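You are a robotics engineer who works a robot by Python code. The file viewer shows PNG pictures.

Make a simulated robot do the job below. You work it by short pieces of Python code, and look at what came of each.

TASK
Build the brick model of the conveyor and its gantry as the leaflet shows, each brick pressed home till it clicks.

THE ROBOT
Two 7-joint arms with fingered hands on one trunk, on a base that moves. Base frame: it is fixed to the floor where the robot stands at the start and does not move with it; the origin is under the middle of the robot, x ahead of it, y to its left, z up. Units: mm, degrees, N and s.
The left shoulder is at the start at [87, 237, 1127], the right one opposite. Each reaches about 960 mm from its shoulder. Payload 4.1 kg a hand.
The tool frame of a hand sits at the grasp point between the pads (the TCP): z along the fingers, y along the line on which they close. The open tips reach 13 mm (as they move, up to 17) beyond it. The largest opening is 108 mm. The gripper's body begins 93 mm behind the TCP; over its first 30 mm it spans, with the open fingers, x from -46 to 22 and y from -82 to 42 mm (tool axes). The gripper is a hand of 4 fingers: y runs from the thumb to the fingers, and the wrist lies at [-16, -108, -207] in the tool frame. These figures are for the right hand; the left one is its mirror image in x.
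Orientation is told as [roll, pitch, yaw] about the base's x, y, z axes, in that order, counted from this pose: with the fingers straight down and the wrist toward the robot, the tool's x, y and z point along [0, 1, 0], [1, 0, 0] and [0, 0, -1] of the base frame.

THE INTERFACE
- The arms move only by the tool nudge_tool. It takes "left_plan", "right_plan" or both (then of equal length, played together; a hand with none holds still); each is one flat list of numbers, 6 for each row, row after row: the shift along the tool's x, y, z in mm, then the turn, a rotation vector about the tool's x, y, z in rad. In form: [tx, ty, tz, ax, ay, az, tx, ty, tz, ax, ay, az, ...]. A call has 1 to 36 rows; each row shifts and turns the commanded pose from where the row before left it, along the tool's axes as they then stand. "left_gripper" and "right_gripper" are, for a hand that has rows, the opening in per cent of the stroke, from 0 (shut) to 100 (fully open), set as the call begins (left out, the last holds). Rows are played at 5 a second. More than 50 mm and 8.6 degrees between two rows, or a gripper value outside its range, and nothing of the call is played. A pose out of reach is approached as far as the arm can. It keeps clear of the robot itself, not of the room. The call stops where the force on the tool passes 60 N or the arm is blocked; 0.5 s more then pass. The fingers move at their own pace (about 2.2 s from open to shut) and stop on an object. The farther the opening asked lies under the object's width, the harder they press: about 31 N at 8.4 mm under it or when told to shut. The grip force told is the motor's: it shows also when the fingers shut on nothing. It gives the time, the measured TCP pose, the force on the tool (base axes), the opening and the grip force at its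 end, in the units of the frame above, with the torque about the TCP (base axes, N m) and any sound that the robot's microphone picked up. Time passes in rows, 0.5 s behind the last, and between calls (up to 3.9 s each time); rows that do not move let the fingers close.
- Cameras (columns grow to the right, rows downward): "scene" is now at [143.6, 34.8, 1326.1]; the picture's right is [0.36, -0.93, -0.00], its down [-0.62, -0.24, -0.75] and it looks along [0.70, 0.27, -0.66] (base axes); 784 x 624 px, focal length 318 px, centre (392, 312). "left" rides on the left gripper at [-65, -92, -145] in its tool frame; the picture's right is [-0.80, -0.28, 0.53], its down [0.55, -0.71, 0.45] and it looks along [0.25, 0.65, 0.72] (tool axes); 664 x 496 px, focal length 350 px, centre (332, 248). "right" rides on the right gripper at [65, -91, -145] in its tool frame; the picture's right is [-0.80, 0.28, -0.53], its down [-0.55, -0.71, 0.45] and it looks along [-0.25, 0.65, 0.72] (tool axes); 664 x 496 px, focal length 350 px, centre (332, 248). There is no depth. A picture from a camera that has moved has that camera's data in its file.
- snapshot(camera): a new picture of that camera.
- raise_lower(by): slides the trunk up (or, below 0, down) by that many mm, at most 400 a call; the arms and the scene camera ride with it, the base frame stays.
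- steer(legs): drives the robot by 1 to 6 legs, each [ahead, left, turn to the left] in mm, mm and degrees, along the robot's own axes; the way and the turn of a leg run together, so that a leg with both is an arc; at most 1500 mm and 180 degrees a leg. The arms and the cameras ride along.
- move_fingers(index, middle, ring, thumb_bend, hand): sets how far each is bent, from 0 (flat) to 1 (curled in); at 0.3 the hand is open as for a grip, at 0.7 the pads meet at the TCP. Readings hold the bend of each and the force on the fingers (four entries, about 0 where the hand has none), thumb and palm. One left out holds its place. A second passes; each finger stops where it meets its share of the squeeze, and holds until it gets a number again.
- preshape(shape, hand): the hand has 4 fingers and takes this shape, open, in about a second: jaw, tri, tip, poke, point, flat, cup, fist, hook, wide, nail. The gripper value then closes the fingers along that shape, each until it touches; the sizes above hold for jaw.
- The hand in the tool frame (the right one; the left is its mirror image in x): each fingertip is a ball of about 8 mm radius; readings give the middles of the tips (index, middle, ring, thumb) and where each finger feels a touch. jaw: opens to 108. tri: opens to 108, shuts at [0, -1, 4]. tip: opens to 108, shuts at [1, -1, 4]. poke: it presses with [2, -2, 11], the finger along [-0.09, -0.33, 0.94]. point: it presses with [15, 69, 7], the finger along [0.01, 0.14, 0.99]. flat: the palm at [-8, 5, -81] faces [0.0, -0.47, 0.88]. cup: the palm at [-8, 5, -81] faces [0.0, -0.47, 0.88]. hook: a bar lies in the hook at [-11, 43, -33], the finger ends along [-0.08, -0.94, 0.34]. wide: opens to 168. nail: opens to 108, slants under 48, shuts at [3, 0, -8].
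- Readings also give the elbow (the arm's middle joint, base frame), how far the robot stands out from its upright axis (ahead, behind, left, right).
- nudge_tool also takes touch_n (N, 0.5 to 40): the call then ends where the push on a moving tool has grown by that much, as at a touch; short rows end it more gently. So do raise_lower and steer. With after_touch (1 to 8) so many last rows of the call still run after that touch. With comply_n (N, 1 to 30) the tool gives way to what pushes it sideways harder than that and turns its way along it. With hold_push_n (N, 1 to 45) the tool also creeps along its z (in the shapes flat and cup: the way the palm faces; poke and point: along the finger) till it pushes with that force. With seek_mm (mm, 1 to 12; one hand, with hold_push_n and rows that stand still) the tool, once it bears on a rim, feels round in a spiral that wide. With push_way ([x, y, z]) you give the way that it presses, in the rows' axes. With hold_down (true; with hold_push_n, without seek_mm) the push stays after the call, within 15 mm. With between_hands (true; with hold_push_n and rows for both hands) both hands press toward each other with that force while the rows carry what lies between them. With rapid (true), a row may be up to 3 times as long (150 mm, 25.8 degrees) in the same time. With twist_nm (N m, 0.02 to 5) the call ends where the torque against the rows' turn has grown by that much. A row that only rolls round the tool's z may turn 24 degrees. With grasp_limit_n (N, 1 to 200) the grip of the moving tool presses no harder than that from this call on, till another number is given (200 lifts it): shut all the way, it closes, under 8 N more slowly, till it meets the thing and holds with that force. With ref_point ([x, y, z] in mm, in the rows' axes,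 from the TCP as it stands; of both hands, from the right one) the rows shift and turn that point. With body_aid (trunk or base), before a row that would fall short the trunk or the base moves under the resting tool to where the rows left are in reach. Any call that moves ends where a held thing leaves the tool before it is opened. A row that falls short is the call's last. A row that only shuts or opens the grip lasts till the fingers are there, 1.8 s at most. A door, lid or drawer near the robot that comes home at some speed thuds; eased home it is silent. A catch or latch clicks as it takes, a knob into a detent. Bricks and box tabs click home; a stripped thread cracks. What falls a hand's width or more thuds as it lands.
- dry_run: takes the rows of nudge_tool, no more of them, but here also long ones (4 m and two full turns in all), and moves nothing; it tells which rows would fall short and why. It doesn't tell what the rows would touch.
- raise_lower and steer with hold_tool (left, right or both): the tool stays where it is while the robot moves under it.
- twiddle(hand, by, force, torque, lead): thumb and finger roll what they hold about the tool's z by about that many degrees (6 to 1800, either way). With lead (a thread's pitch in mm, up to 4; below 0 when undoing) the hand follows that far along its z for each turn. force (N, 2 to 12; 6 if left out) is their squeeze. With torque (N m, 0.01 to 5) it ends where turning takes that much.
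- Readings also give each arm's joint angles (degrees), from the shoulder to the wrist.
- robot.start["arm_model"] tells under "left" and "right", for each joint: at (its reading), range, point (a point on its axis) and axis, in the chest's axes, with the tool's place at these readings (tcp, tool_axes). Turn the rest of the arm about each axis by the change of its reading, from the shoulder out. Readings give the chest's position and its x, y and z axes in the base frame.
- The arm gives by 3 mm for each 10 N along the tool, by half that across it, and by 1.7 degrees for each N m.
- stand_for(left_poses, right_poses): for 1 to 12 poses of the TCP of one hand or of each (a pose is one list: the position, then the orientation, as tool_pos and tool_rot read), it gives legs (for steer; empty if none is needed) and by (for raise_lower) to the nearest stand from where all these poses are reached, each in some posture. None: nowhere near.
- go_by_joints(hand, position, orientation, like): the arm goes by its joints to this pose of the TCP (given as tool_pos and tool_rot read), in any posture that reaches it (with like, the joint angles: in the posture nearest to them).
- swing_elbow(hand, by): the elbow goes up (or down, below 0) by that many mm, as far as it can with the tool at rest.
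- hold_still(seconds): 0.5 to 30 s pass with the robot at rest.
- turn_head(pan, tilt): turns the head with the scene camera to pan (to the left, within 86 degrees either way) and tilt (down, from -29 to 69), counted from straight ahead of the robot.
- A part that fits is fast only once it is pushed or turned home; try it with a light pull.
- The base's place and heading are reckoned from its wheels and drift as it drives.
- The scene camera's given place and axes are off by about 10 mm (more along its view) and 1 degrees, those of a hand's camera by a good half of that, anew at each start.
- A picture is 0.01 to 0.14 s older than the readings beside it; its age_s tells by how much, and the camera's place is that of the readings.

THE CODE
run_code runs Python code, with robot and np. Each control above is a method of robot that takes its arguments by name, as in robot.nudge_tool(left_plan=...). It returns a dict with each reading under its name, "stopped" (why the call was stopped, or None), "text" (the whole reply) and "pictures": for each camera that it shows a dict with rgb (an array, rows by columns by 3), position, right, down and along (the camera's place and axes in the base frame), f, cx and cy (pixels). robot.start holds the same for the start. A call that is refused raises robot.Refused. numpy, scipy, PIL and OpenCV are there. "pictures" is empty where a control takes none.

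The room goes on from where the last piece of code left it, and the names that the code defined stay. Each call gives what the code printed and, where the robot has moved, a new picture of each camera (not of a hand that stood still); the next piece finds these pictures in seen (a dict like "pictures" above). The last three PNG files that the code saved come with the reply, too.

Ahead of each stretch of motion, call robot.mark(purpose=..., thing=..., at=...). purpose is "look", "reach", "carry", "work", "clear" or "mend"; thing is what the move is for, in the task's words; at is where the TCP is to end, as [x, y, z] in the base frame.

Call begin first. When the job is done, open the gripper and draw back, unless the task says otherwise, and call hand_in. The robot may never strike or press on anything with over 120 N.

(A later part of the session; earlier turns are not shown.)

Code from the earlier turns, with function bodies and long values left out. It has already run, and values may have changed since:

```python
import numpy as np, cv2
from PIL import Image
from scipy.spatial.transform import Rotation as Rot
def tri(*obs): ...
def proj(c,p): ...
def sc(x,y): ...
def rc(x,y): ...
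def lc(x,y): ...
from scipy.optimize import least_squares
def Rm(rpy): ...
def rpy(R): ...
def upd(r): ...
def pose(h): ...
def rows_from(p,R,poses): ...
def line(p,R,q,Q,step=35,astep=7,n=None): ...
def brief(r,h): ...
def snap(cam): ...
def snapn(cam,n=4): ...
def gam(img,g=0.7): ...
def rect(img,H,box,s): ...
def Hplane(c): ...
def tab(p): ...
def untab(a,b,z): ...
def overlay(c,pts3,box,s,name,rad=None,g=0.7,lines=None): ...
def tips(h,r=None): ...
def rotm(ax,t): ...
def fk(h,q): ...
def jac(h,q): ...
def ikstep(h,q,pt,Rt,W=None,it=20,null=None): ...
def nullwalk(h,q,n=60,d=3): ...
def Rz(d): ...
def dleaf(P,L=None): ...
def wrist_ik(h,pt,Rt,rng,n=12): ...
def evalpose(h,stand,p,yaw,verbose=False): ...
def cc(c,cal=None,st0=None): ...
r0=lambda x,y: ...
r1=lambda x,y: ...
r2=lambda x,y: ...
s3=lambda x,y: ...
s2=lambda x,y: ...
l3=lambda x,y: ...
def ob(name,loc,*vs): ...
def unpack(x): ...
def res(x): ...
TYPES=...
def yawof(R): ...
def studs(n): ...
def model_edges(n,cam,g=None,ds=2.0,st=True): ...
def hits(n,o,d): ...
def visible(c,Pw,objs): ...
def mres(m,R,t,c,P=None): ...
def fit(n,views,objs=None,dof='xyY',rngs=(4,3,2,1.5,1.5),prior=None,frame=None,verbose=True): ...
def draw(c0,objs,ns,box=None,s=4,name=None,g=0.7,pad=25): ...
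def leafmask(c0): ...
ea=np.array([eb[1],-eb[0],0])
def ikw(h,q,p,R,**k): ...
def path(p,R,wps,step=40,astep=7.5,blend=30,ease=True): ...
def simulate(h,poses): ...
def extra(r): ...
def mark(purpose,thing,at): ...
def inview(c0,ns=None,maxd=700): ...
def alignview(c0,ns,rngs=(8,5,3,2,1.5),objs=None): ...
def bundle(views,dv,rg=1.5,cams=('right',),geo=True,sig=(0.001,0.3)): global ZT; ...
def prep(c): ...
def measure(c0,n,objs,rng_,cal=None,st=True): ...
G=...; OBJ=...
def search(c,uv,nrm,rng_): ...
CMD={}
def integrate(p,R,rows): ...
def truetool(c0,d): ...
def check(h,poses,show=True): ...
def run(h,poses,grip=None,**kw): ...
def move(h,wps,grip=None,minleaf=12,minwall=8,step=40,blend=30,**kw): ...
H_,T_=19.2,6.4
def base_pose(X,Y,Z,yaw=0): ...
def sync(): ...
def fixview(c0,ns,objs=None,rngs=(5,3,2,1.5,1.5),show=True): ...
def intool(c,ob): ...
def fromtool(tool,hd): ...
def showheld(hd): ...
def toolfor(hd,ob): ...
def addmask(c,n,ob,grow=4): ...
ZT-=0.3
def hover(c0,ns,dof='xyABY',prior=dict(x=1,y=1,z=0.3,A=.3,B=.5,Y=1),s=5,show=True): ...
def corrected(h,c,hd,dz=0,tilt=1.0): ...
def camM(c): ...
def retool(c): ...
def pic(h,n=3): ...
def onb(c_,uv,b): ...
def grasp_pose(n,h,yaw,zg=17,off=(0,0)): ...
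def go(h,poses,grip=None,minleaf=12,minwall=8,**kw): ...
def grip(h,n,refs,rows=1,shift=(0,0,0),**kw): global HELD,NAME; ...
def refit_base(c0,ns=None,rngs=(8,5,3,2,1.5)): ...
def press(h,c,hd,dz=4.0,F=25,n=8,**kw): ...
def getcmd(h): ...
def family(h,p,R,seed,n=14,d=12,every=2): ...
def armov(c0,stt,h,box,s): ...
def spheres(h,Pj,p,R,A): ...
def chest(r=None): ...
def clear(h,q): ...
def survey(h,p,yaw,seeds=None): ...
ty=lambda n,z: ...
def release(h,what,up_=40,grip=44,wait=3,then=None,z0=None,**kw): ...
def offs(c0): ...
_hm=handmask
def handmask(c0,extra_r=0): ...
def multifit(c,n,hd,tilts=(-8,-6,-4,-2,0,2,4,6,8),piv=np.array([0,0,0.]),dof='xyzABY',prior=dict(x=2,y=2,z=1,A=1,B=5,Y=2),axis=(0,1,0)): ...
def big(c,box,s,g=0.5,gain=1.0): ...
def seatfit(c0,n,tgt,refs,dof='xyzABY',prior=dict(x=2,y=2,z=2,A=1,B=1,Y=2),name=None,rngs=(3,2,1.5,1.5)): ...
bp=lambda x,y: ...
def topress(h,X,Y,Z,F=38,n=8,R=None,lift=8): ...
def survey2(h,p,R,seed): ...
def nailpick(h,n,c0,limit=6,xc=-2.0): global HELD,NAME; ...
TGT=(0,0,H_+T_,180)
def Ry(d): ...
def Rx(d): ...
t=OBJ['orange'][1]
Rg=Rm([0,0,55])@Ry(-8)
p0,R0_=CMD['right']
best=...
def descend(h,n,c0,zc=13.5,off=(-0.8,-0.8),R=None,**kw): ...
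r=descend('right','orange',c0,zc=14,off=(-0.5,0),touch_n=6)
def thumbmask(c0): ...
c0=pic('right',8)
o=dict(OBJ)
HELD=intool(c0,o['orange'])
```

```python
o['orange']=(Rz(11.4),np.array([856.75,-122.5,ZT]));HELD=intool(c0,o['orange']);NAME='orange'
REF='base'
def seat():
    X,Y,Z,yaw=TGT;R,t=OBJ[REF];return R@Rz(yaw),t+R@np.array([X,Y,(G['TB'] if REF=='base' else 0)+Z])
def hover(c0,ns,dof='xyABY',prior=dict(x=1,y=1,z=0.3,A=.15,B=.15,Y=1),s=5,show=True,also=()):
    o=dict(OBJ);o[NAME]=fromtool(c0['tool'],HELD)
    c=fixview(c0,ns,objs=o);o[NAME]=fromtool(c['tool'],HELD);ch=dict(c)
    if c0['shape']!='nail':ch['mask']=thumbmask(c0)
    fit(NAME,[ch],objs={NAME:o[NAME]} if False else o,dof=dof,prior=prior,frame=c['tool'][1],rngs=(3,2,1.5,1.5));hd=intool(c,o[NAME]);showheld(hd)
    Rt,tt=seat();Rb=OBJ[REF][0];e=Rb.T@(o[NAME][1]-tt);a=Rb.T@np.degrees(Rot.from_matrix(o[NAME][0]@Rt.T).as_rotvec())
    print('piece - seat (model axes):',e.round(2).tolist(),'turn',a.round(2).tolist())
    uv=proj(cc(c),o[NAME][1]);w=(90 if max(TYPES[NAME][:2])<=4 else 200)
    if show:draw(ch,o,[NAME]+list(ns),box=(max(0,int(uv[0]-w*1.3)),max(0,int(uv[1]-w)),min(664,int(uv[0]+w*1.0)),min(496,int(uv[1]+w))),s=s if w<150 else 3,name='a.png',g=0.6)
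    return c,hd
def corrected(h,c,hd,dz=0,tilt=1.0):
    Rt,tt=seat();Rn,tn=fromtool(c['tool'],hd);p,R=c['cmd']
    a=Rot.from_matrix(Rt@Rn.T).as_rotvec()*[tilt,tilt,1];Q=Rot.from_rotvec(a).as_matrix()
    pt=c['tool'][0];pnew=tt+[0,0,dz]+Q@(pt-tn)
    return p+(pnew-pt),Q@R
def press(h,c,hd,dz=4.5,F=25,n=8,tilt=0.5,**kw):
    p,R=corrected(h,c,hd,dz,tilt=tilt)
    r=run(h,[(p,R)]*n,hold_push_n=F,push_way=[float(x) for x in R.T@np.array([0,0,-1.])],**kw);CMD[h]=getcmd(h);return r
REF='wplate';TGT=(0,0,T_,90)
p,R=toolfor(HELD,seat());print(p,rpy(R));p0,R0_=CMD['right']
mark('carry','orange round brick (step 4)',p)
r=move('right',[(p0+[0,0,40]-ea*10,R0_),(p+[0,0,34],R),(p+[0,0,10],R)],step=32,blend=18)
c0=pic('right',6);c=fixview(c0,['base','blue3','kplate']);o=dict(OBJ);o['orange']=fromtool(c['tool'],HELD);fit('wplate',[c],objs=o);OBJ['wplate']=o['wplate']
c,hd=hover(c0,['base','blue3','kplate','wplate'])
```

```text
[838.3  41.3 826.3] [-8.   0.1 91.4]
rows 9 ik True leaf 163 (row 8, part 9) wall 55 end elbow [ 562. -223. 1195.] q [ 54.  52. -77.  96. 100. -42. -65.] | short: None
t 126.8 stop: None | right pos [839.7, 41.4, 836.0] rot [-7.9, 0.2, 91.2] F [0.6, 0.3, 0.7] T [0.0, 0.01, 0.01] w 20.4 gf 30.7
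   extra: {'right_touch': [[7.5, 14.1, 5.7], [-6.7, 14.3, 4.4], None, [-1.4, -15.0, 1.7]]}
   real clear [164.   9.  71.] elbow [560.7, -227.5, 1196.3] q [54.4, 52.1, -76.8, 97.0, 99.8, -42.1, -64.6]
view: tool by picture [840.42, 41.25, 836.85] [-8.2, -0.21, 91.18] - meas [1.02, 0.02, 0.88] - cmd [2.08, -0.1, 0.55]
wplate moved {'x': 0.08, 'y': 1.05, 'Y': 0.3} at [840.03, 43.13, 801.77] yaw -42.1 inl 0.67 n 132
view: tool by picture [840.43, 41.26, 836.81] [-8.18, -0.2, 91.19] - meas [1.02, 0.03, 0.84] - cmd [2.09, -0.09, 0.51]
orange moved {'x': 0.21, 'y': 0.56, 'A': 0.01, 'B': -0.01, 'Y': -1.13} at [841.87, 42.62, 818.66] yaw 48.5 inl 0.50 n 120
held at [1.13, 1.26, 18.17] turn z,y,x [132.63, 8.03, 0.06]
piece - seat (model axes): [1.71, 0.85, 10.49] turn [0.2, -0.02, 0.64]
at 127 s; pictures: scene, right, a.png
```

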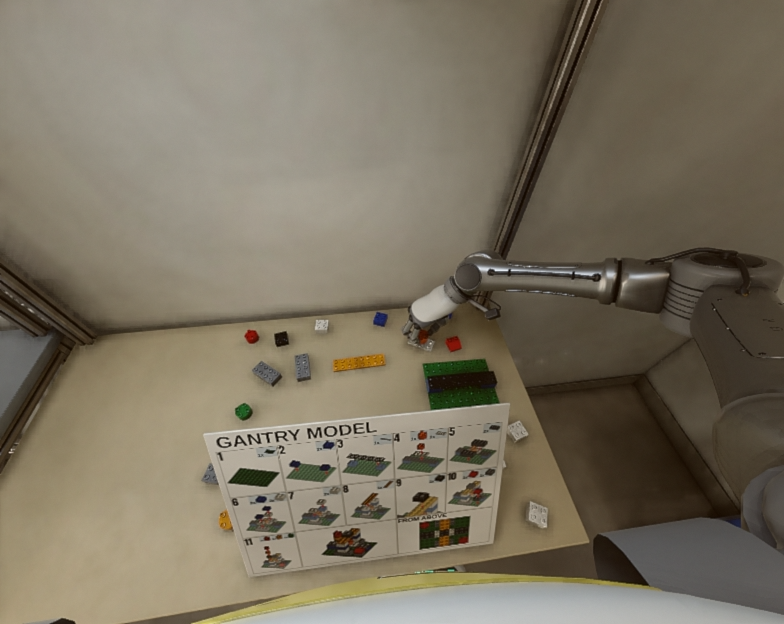

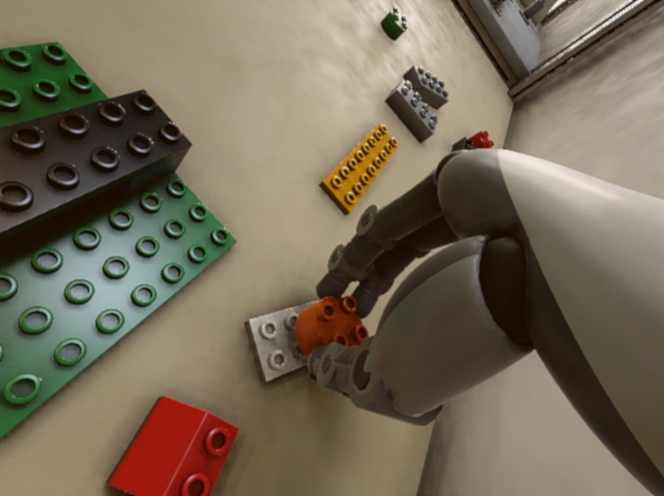

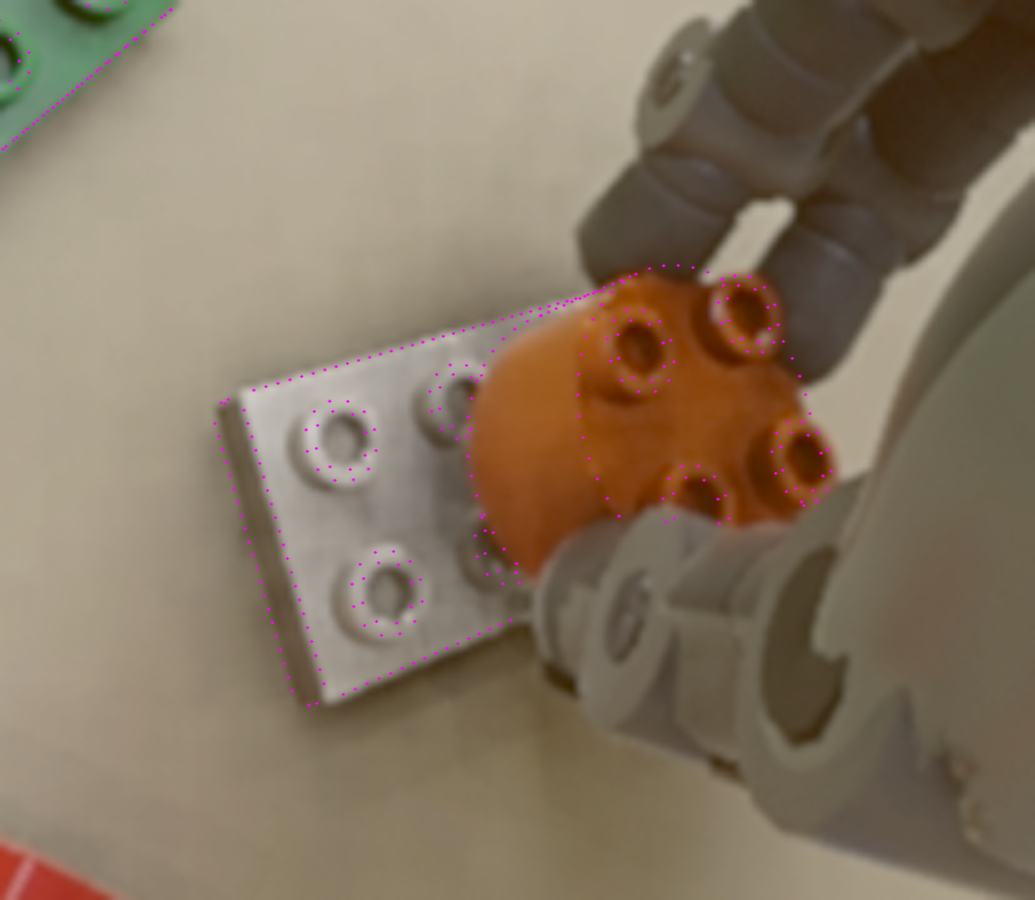

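```python
mark('work','orange round brick (step 4)',c['tool'][0]-[0,0,10.5])
r=press('right',c,hd,8,F=25,n=9)
c0=pic('right',6);c=fixview(c0,['base','blue3','kplate']);o=dict(OBJ);o['orange']=fromtool(c['tool'],hd);fit('wplate',[c],objs=o);OBJ['wplate']=o['wplate'];HELD=hd
c,hd=hover(c0,['base','blue3','kplate','wplate'])
```

```text
t 129.1 stop: None | right pos [838.8, 43.4, 823.6] rot [-8.2, 0.2, 90.9] F [-3.0, -1.7, 24.9] T [-0.02, 0.04, 0.03] w 21.3 gf 31.0
   extra: {'left_mean force': [0.05, -0.05, -0.2], 'right_mean force': [-1.65, -1.77, 19.98], 'right_touch': [[8.0, 13.2, 3.6], [-7.3, 14.2, 2.9], None, [-0.8, -15.9, 1.5]], 'heard': 'click'}
view: tool by picture [839.4, 42.64, 824.72] [-8.44, -0.21, 90.76] - meas [-0.04, -0.78, -1.11] - cmd [1.21, 0.7, 11.41]
wplate moved {'x': 0.81, 'y': -0.65, 'Y': -0.04} at [840.84, 42.48, 801.77] yaw -42.1 inl 0.73 n 99
view: tool by picture [839.4, 42.64, 824.7] [-8.44, -0.2, 90.77] - meas [-0.04, -0.77, -1.13] - cmd [1.21, 0.71, 11.39]
orange moved {'x': -1.25, 'y': -0.1, 'A': -0.0, 'B': 0.01, 'Y': -0.04} at [842.17, 43.9, 806.74] yaw 48.2 inl 0.48 n 109
held at [-0.12, 1.16, 18.17] turn z,y,x [132.59, 8.04, 0.07]
piece - seat (model axes): [0.04, 1.95, -1.43] turn [0.37, -0.2, 0.29]
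at 129 s; pictures: scene, right, a.png
```

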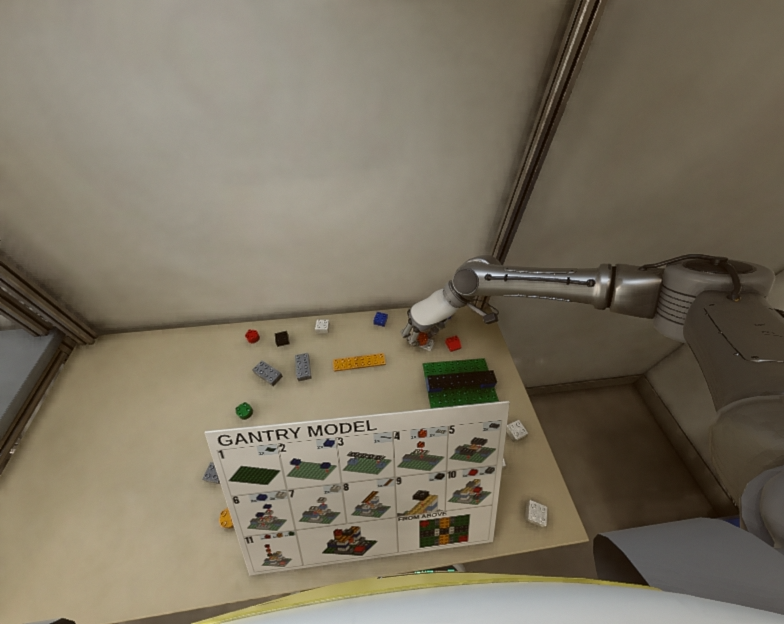

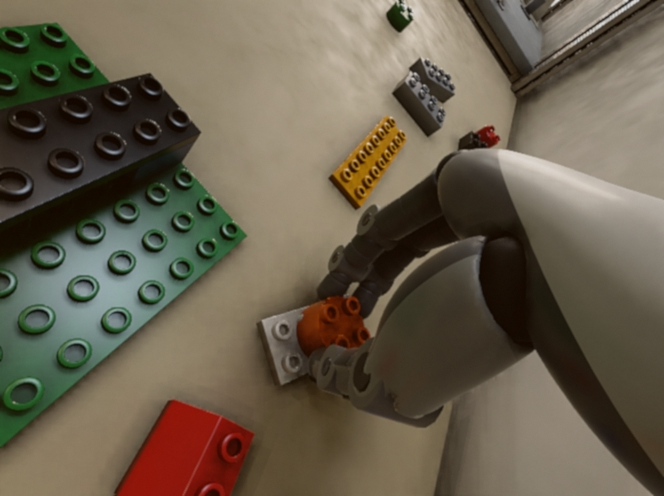

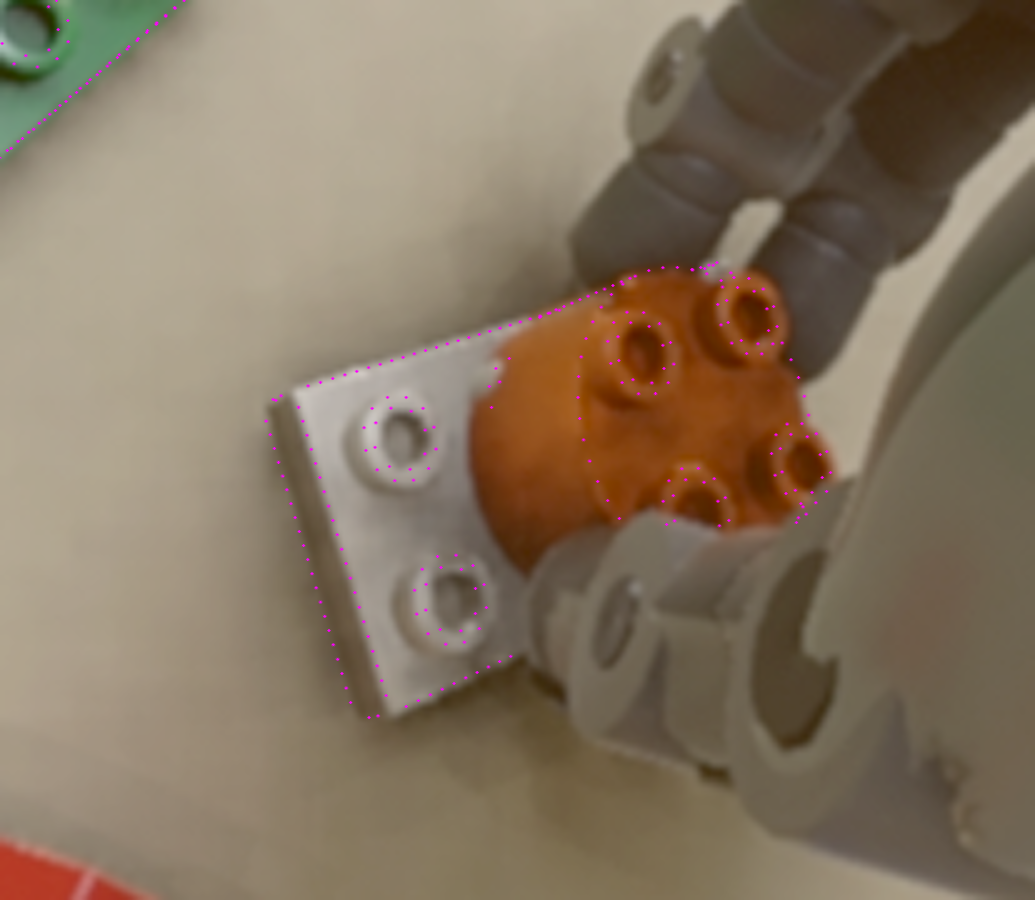

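```python
HELD=intool(c,OBJ['wplate']);HELD=(HELD[0],HELD[1]+[0.6,0,0.6]);showheld(HELD);NAME='wplate';del OBJ['wplate'];REF='base';TGT=(0,0,H_+T_,0)
p,R=toolfor(HELD,seat());print(p,rpy(R));p0,R0_=CMD['right']
mark('carry','white plate with the orange brick (step 4)',p)
r=move('right',[(np.r_[p0[:2],882],R0_),(p+[0,0,26],R),(p+[0,0,11],R)],step=32,blend=18)
c0=pic('right',6);refit_base(c0)
Rw,tw=fromtool(c0['tool'],HELD);OBJ['orange']=(Rw,tw+Rw[:,2]*T_)
c,hd=hover(c0,['base','blue3','blue4','kplate'])
```

```text
held at [2.54, -0.26, 23.49] turn z,y,x [-137.14, 8.44, 0.2]
[699.1  -0.4 857.3] [ -8.4  -0.2 120.3]
rows 9 ik True leaf 122 (row 8, part 21) wall 72 end elbow [ 491. -274. 1235.] q [ 50.  66. -75. 113. 109. -56. -92.] | short: None
t 132.2 stop: None | right pos [699.5, -0.6, 868.2] rot [-8.5, -0.1, 120.4] F [0.5, -0.7, 0.5] T [0.0, 0.02, 0.02] w 21.0 gf 30.8
   extra: {'right_touch': [[7.2, 13.0, 4.0], [-6.9, 14.1, 3.4], None, [-1.0, -16.2, 1.8]]}
   real clear [121.  21. 153.] elbow [488.0, -279.1, 1237.0] q [50.5, 66.3, -75.4, 114.7, 107.8, -55.5, -91.1]
base moved [0.56, -0.63, 0.0] turn 0.08 now [700.5  -0.7 801.8] -12.48
view: tool by picture [699.96, -1.08, 867.23] [-8.91, -0.14, 120.29] - meas [-0.29, 0.38, -0.97] - cmd [0.9, -0.69, -1.05]
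wplate moved {'x': -1.07, 'y': -0.29, 'A': -0.0, 'B': -0.01, 'Y': 0.6} at [702.09, -0.39, 843.79] yaw -13.2 inl 0.66 n 102
held at [1.47, -0.54, 23.49] turn z,y,x [-136.53, 8.43, 0.11]
piece - seat (model axes): [1.48, 0.64, 10.12] turn [0.35, -0.32, -0.72]
at 132 s; pictures: scene, right, a.png
```

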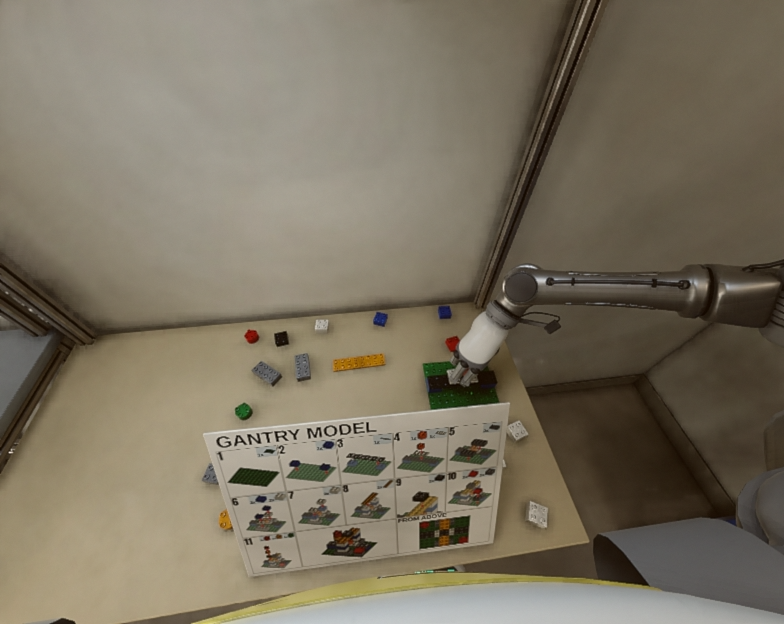

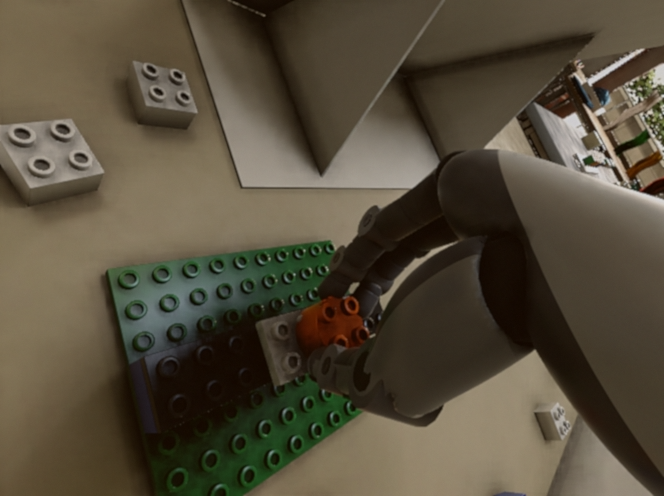

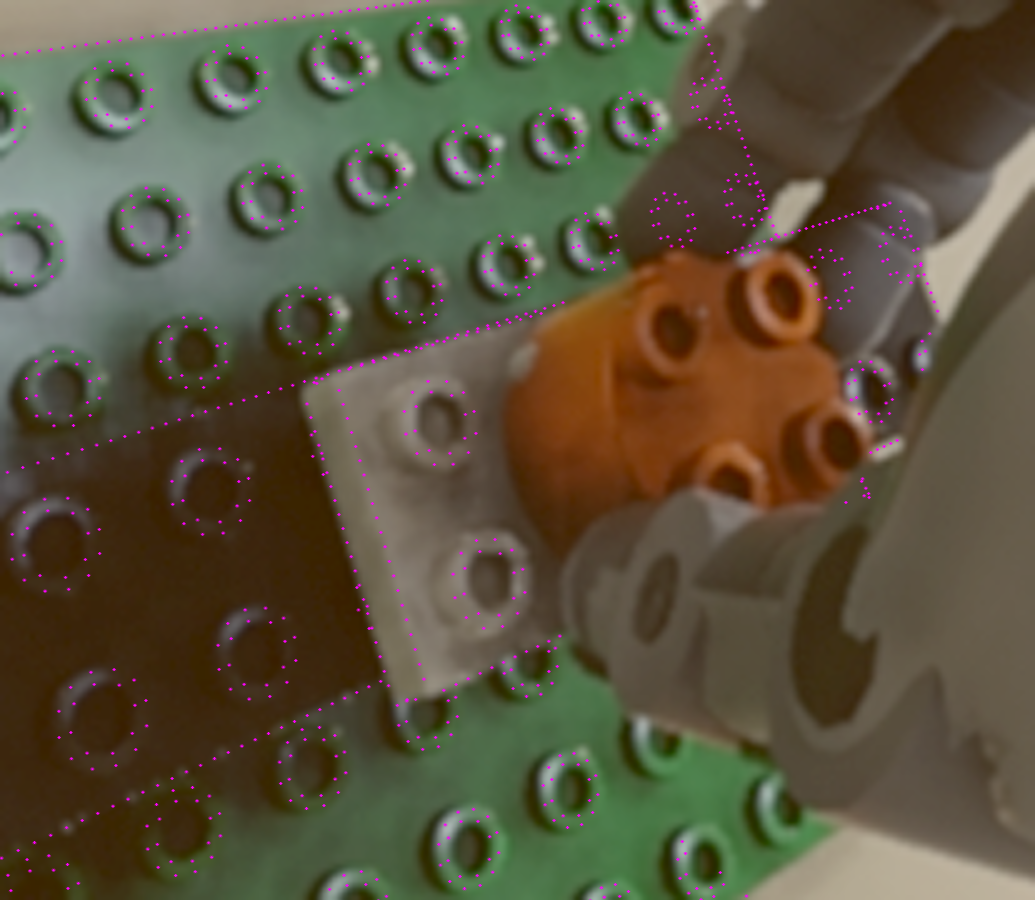

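```python
mark('work','white plate with the orange brick (step 4)',c['tool'][0]-[0,0,10])
r=press('right',c,hd,8,F=38,n=10)
c0=pic('right',6);refit_base(c0,['base','blue4','kplate']);HELD=hd
Rw,tw=fromtool(c0['tool'],HELD);OBJ['orange']=(Rw,tw+Rw[:,2]*T_)
c,hd=hover(c0,['base','blue3','blue4','kplate'])
```

```text
t 134.7 stop: None | right pos [698.5, -0.4, 858.1] rot [-8.4, 0.1, 120.8] F [-0.9, -1.9, 37.4] T [0.03, 0.09, -0.07] w 22.6 gf 31.0
   extra: {'left_mean force': [0.17, 0.05, -0.21], 'right_mean force': [-0.36, -1.66, 32.22], 'right_touch': [[6.7, 12.6, 4.3], [-7.0, 13.6, 1.7], None, [-1.3, -17.0, 2.9]]}
base moved [-0.52, 0.35, 0.0] turn 0.02 now [700.   -0.4 801.8] -12.46
view: tool by picture [698.9, 0.26, 858.28] [-8.76, -0.07, 120.82] - meas [-0.3, -0.75, 0.37] - cmd [0.65, 1.45, 14.16]
wplate moved {'x': -0.67, 'y': 0.9, 'A': -0.01, 'B': -0.0, 'Y': 0.03} at [701.1, 2.03, 834.95] yaw -12.7 inl 0.68 n 108
held at [0.79, 0.36, 23.49] turn z,y,x [-136.5, 8.43, 0.1]
piece - seat (model axes): [0.57, 2.57, 1.27] turn [0.21, -0.26, -0.24]
at 135 s; pictures: scene, right, a.png
```

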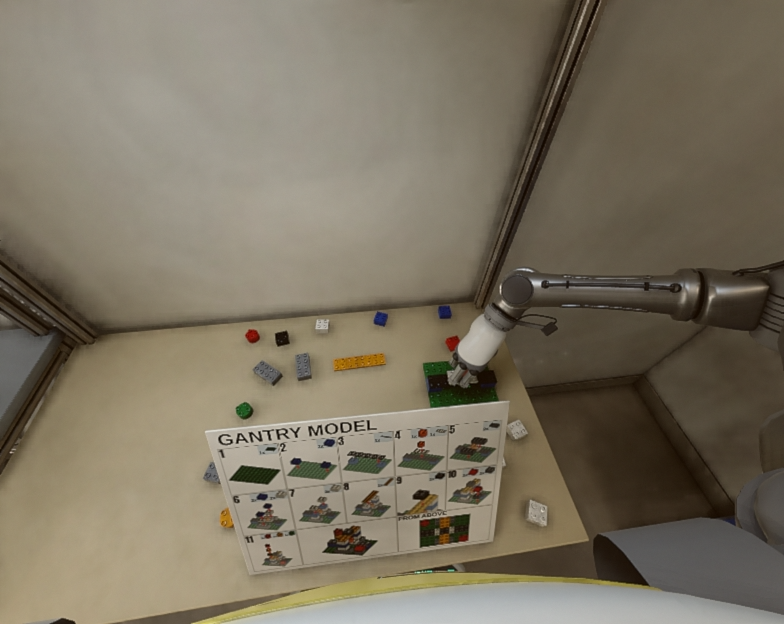

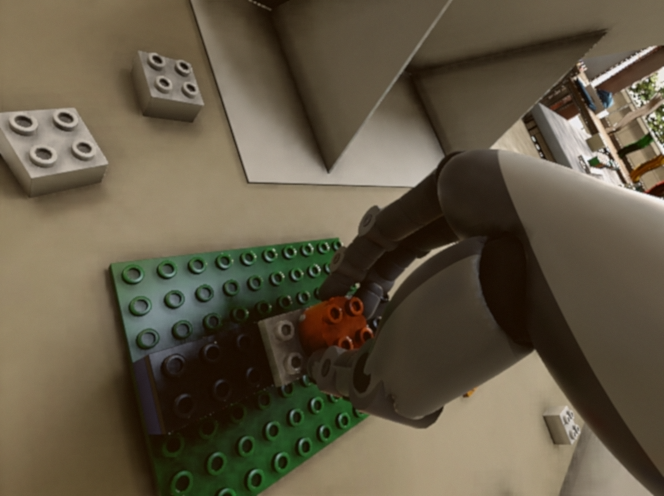

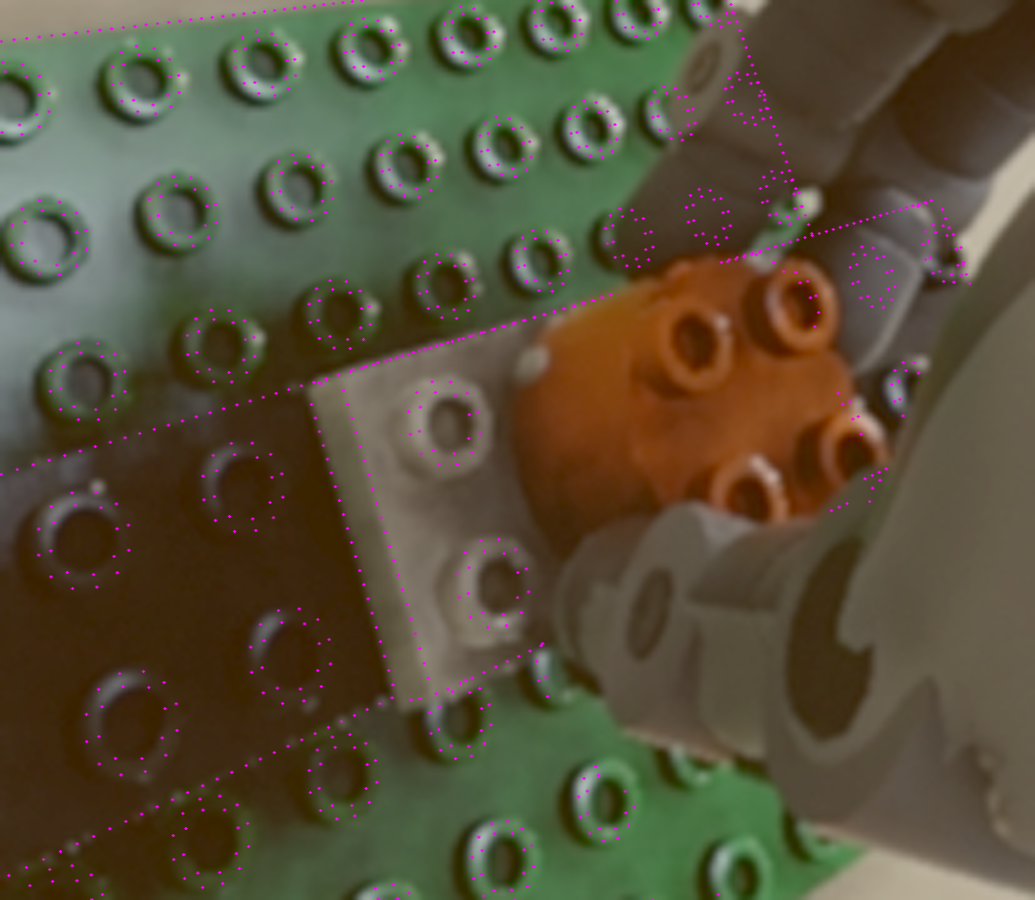

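```python
def fitgroup(c,parts,objs,x0pose,dof='xyzY',rngs=(3,2,1.5,1.5),frame=None):
    """parts: [(name,dz,yaw)] riding on one pose"""
    Fm=OBJ['base'][0] if frame is None else frame;ix=['xyzABY'.index(d) for d in dof];x=np.zeros(len(ix));cc_=cc(c)
    def ps(x,dz,yw):
        v=np.zeros(6);v[ix]=x;R=Rot.from_rotvec(Fm@np.radians(v[3:])).as_matrix()@x0pose[0];return R@Rz(yw),x0pose[1]+Fm@v[:3]+R[:,2]*dz
    for rg in rngs:
        for n,dz,yw in parts:objs[n]=ps(x,dz,yw)
        ms=[(measure(c,n,objs,rg),dz,yw) for n,dz,yw in parts];ms=[m for m in ms if m[0] is not None]
        s=least_squares(lambda x:np.concatenate([mres(m,*ps(x,dz,yw),cc_) for m,dz,yw in ms]+[x/20]),x,loss='cauchy',f_scale=0.15*rg+0.1);x=s.x
    for n,dz,yw in parts:objs[n]=ps(x,dz,yw)
    return x,s.cost,len(s.fun)
ch=dict(c);ch['mask']=thumbmask(c0)
for z in (0,1.5,3,4.5):
    o=dict(OBJ);Rt,tt=seat();print(z,fitgroup(ch,[('wplate',0,0),('orange',T_,0)],o,(Rt,tt+[0,0,z]+Rt@[0.3,(4.4-z)*0.8,0]),dof='xyY'),(Rt.T@(o['wplate'][1]-tt)).round(2).tolist())
o=dict(OBJ);print(fitgroup(ch,[('wplate',0,0),('orange',T_,0)],o,(Rt,tt+[0,0,3]+Rt@[0.3,1,0]),dof='xyzABY'),(Rt.T@(o['wplate'][1]-tt)).round(2).tolist())
a=draw(ch,o,['wplate','orange','kplate'],box=(220,280,390,410),s=5,g=0.5);b=big(c0,(220,280,390,410),5,0.55,1.6);Image.fromarray(np.hstack([a,b])).save('a.png')
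```

```text
0 (array([ 0.2, -0. , -0.2]), np.float64(10.297523426094065), 209) [0.54, 3.52, 0.0]
1.5 (array([ 0.4,  0.3, -0.4]), np.float64(10.228559235697931), 224) [0.7, 2.62, 1.5]
3 (array([ 0.5,  0.5, -0.5]), np.float64(9.547509447531352), 225) [0.82, 1.58, 3.0]
4.5 (array([ 0.6,  0.7, -0.6]), np.float64(8.60235535291713), 224) [0.93, 0.57, 4.5]
(array([ 0.4, -1. ,  1.4, -1.1,  1. , -0.2]), np.float64(8.467036823401793), 227) [0.69, -0.0, 4.35]
at 135 s; pictures: a.png
```

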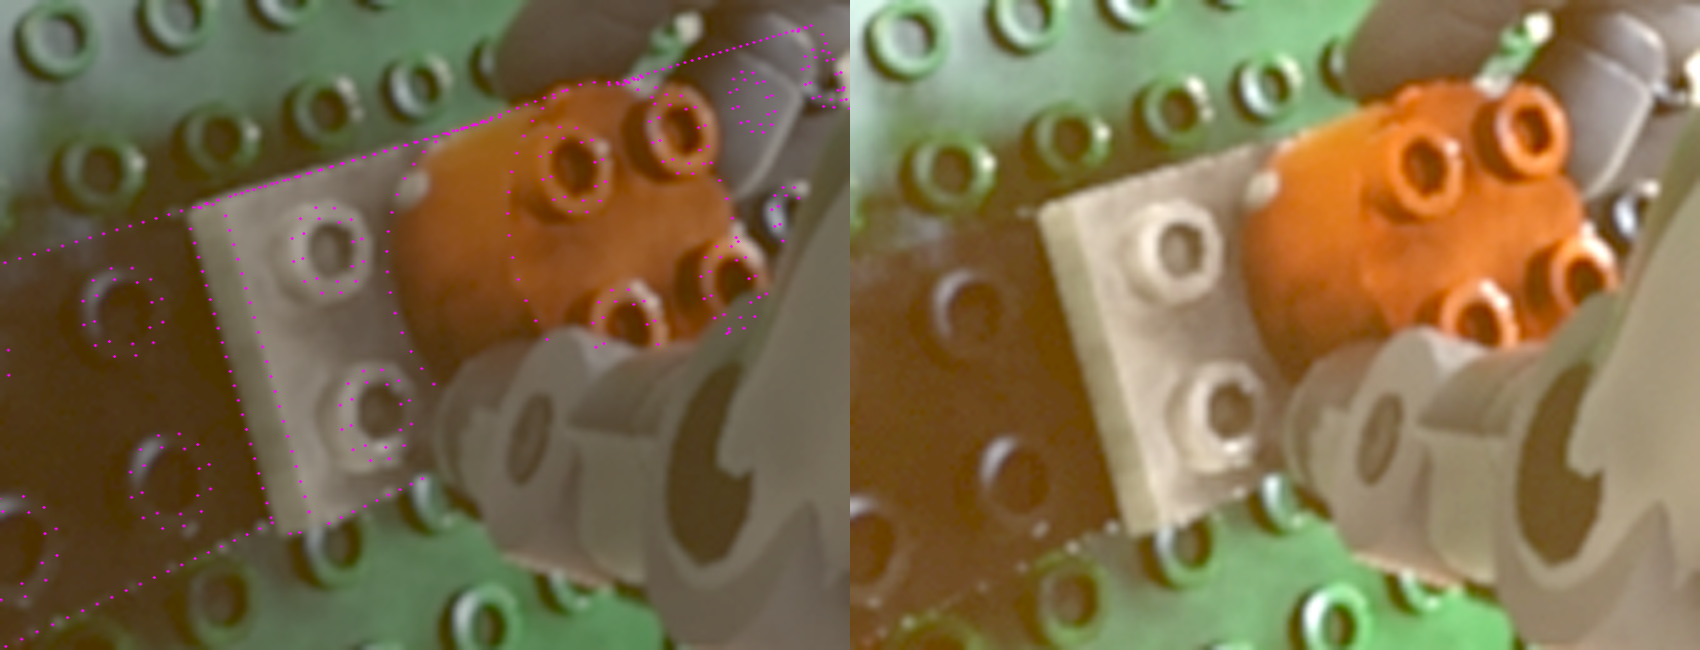

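```python
p,R=CMD['right'];Rb=OBJ['base'][0];p1=np.r_[p[:2],860.5];p2=p1+Rb@[-0.9,-0.4,0]
r=run('right',[(p1,R),(p2,R)])
r=run('right',[(p2,R)]*5,hold_push_n=42,seek_mm=2.5,push_way=[float(x) for x in R.T@np.array([0,0,-1.])]);CMD['right']=getcmd('right')
c0=pic('right',6);refit_base(c0,['base','blue4','kplate'])
def lookgroup(c0,parts,refs,z0=2):
    o=dict(OBJ);Rt,tt=seat()
    for n,dz,yw in parts:o[n]=(Rt@Rz(yw),tt+[0,0,dz+z0])
    c=fixview(c0,refs,objs=o);ch=dict(c);ch['mask']=thumbmask(c0);best=None
    for z in (0,2,4.4):
        o2=dict(o);x=fitgroup(ch,parts,o2,(Rt,tt+[0,0,z]),dof='xyY');print('  z',z,'xy,yaw',x[0].round(2).tolist(),'cost %.3f'%(x[1]/x[2]))
    o2=dict(o);x=fitgroup(ch,parts,o2,(Rt,tt+[0,0,z0]),dof='z',rngs=(4,3,2,1.5));print('  if centred, z =',x[0].round(2).tolist(),'cost %.3f'%(x[1]/x[2]))
    return ch,o2
ch,o=lookgroup(c0,[('wplate',0,0),('orange',T_,0)],['base','blue4','kplate'])
draw(ch,o,['wplate','orange','kplate'],box=(220,280,390,410),s=6,g=0.5,name='a.png');
```

```text
t 135.6 stop: None | right pos [695.5, 0.9, 860.4] rot [-8.3, 0.0, 120.8] F [-0.1, 0.1, 1.0] T [0.03, 0.01, 0.05] w 21.2 gf 30.6
   extra: {'right_touch': [[6.9, 13.5, 4.0], [-7.9, 13.9, 2.2], None, [-0.6, -16.5, 3.0]]}
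t 152.4 stop: None | right pos [696.0, 0.6, 860.2] rot [-8.3, 0.1, 120.8] F [2.0, -0.5, 2.7] T [-0.01, 0.05, -0.01] w 20.1 gf 31.2
   extra: {'left_mean force': [0.02, 0.0, 0.01], 'right_mean force': [-0.02, -0.31, 4.14], 'right_touch': [[7.6, 12.1, 3.2], [-7.0, 12.9, 3.3], None, [-1.6, -16.8, 3.5]], 'the right tool went since the first touch': [-0.3, -0.4, 0.0]}
base moved [-0.64, 0.67, 0.0] turn 0.75 now [699.3   0.3 801.8] -11.71
view: tool by picture [696.15, 0.23, 859.0] [-8.64, -0.06, 120.77] - meas [-0.08, 0.35, 0.0] - cmd [0.4, 0.35, 0.25]
  z 0 xy,yaw [-0.51, 1.8, 0.29] cost 0.045
  z 2 xy,yaw [-0.44, 0.43, 0.4] cost 0.037
  z 4.4 xy,yaw [-0.38, -1.21, 0.29] cost 0.039
  if centred, z = [0.54] cost 0.053
at 152 s; pictures: scene, right, a.png
```

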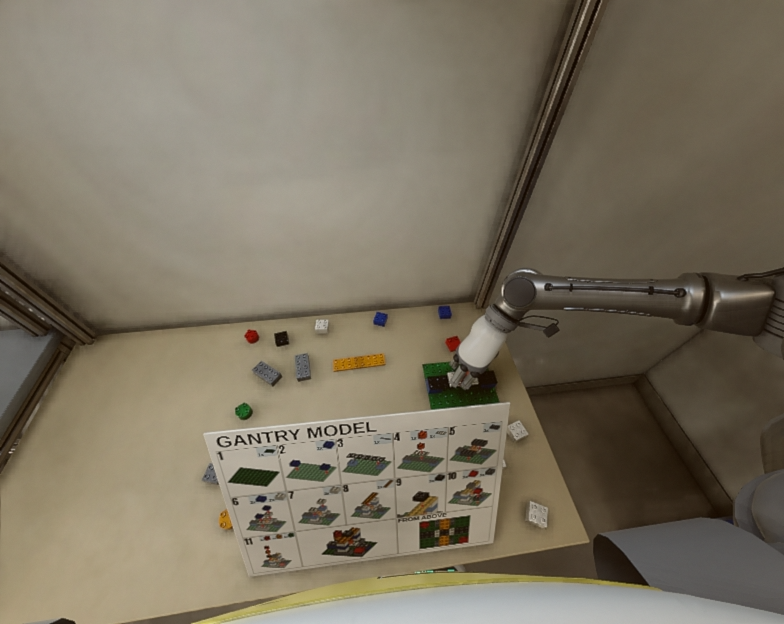

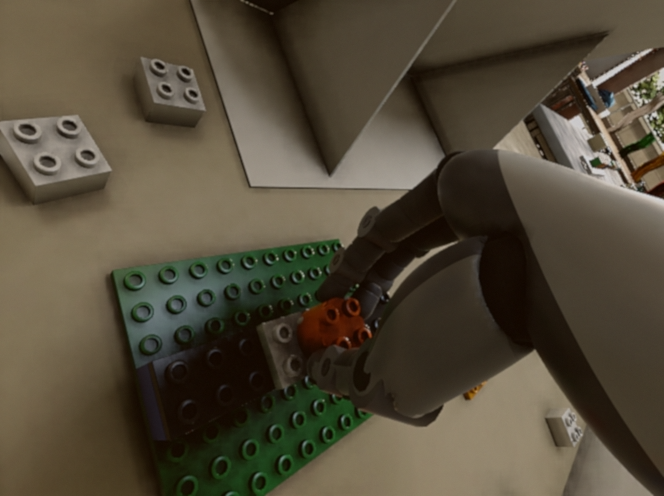

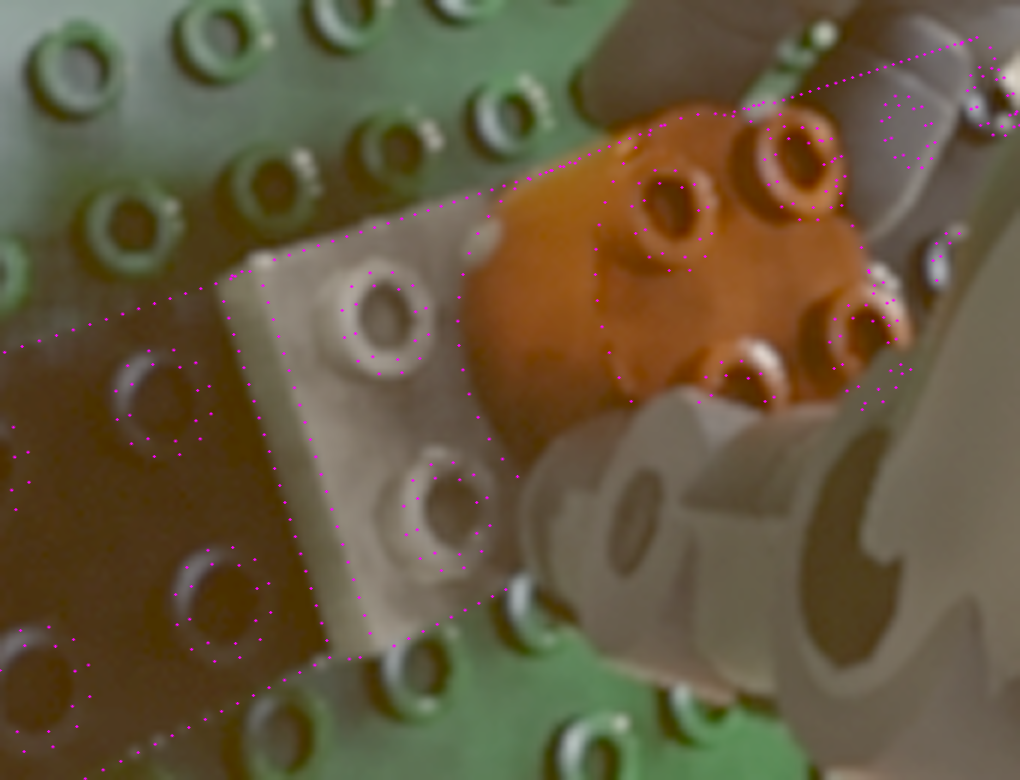

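```python
p,R=CMD['right']
r=run('right',[(p,R)]*10,hold_push_n=42,push_way=[float(x) for x in R.T@np.array([0,0,-1.])]);CMD['right']=getcmd('right')
c0=pic('right',6);refit_base(c0,['base','blue4','kplate'])
ch,o=lookgroup(c0,[('wplate',0,0),('orange',T_,0)],['base','blue4','kplate'])
draw(ch,o,['wplate','orange','kplate'],box=(220,280,390,410),s=6,g=0.5,name='a.png');
```

```text
t 154.9 stop: None | right pos [696.5, 0.6, 850.7] rot [-8.6, 0.3, 121.0] F [-3.1, -3.9, 41.5] T [-0.12, -0.06, -0.11] w 21.3 gf 31.2
   extra: {'left_mean force': [0.01, 0.04, 0.14], 'right_mean force': [-1.96, -3.22, 32.17], 'right_touch': [[7.8, 10.7, 4.3], [-6.6, 13.5, 1.7], None, [-1.7, -19.6, 3.7]], 'heard': 'click'}
base moved [0.03, -0.43, 0.0] turn 0.06 now [699.4  -0.1 801.8] -11.65
view: tool by picture [696.85, 0.53, 850.95] [-8.79, 0.18, 120.99] - meas [-0.31, 0.05, -0.17] - cmd [1.1, 0.59, 15.95]
  z 0 xy,yaw [0.01, -0.28, -0.29] cost 0.033
  z 2 xy,yaw [0.03, -1.62, -0.18] cost 0.034
  z 4.4 xy,yaw [0.02, 0.85, 0.21] cost 0.043
  if centred, z = [-2.32] cost 0.036
at 155 s; pictures: scene, right, a.png
```

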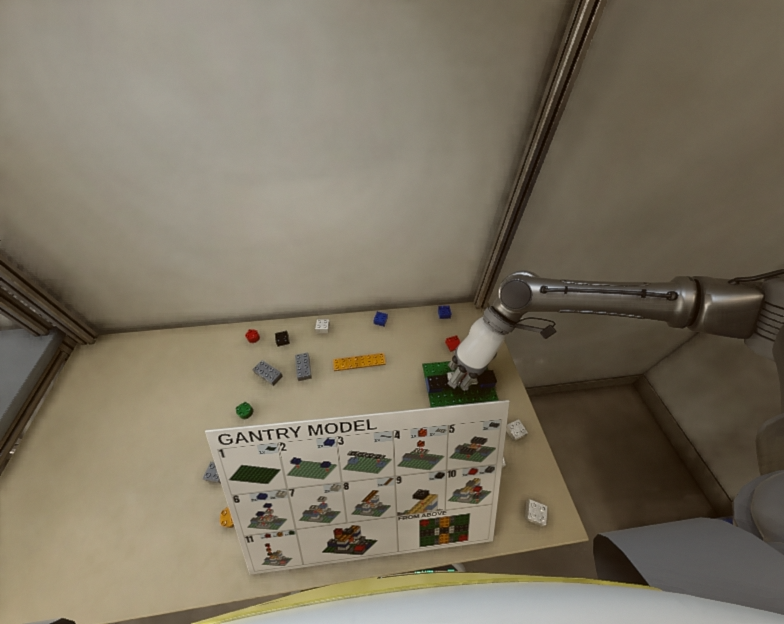

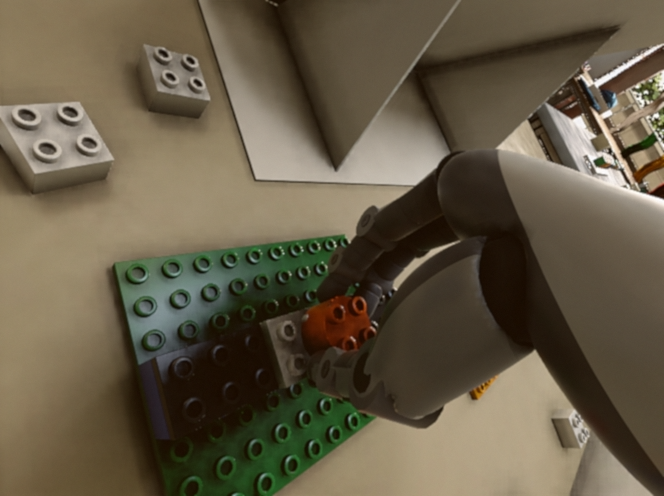

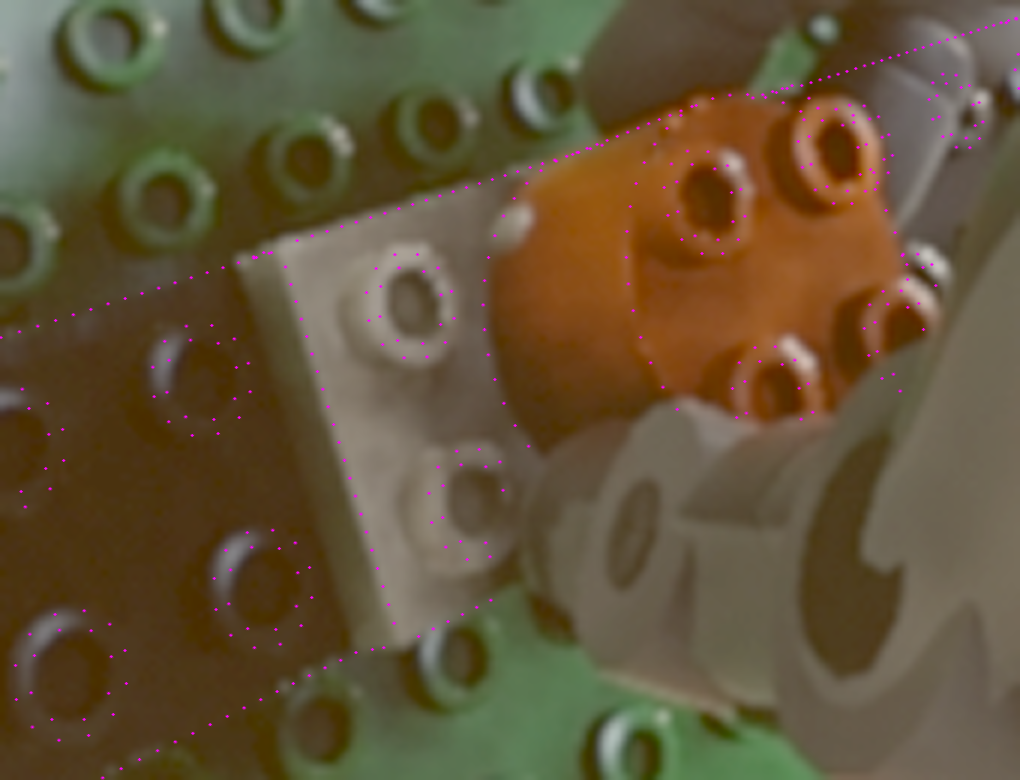

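```python
import inspect, types
names=[k for k,v in globals().items() if isinstance(v,types.FunctionType)]
from PIL import Image
r=robot.snapshot(camera='scene');Image.fromarray(r['pictures']['scene']['rgb']).resize((1568,1248),Image.LANCZOS).save('a.png')
r=robot.snapshot(camera='right');Image.fromarray(r['pictures']['right']['rgb']).resize((1328,992),Image.LANCZOS).save('b.png')
print(r['text'])
```

```text
taken
at 155 s; pictures: a.png, b.png
```

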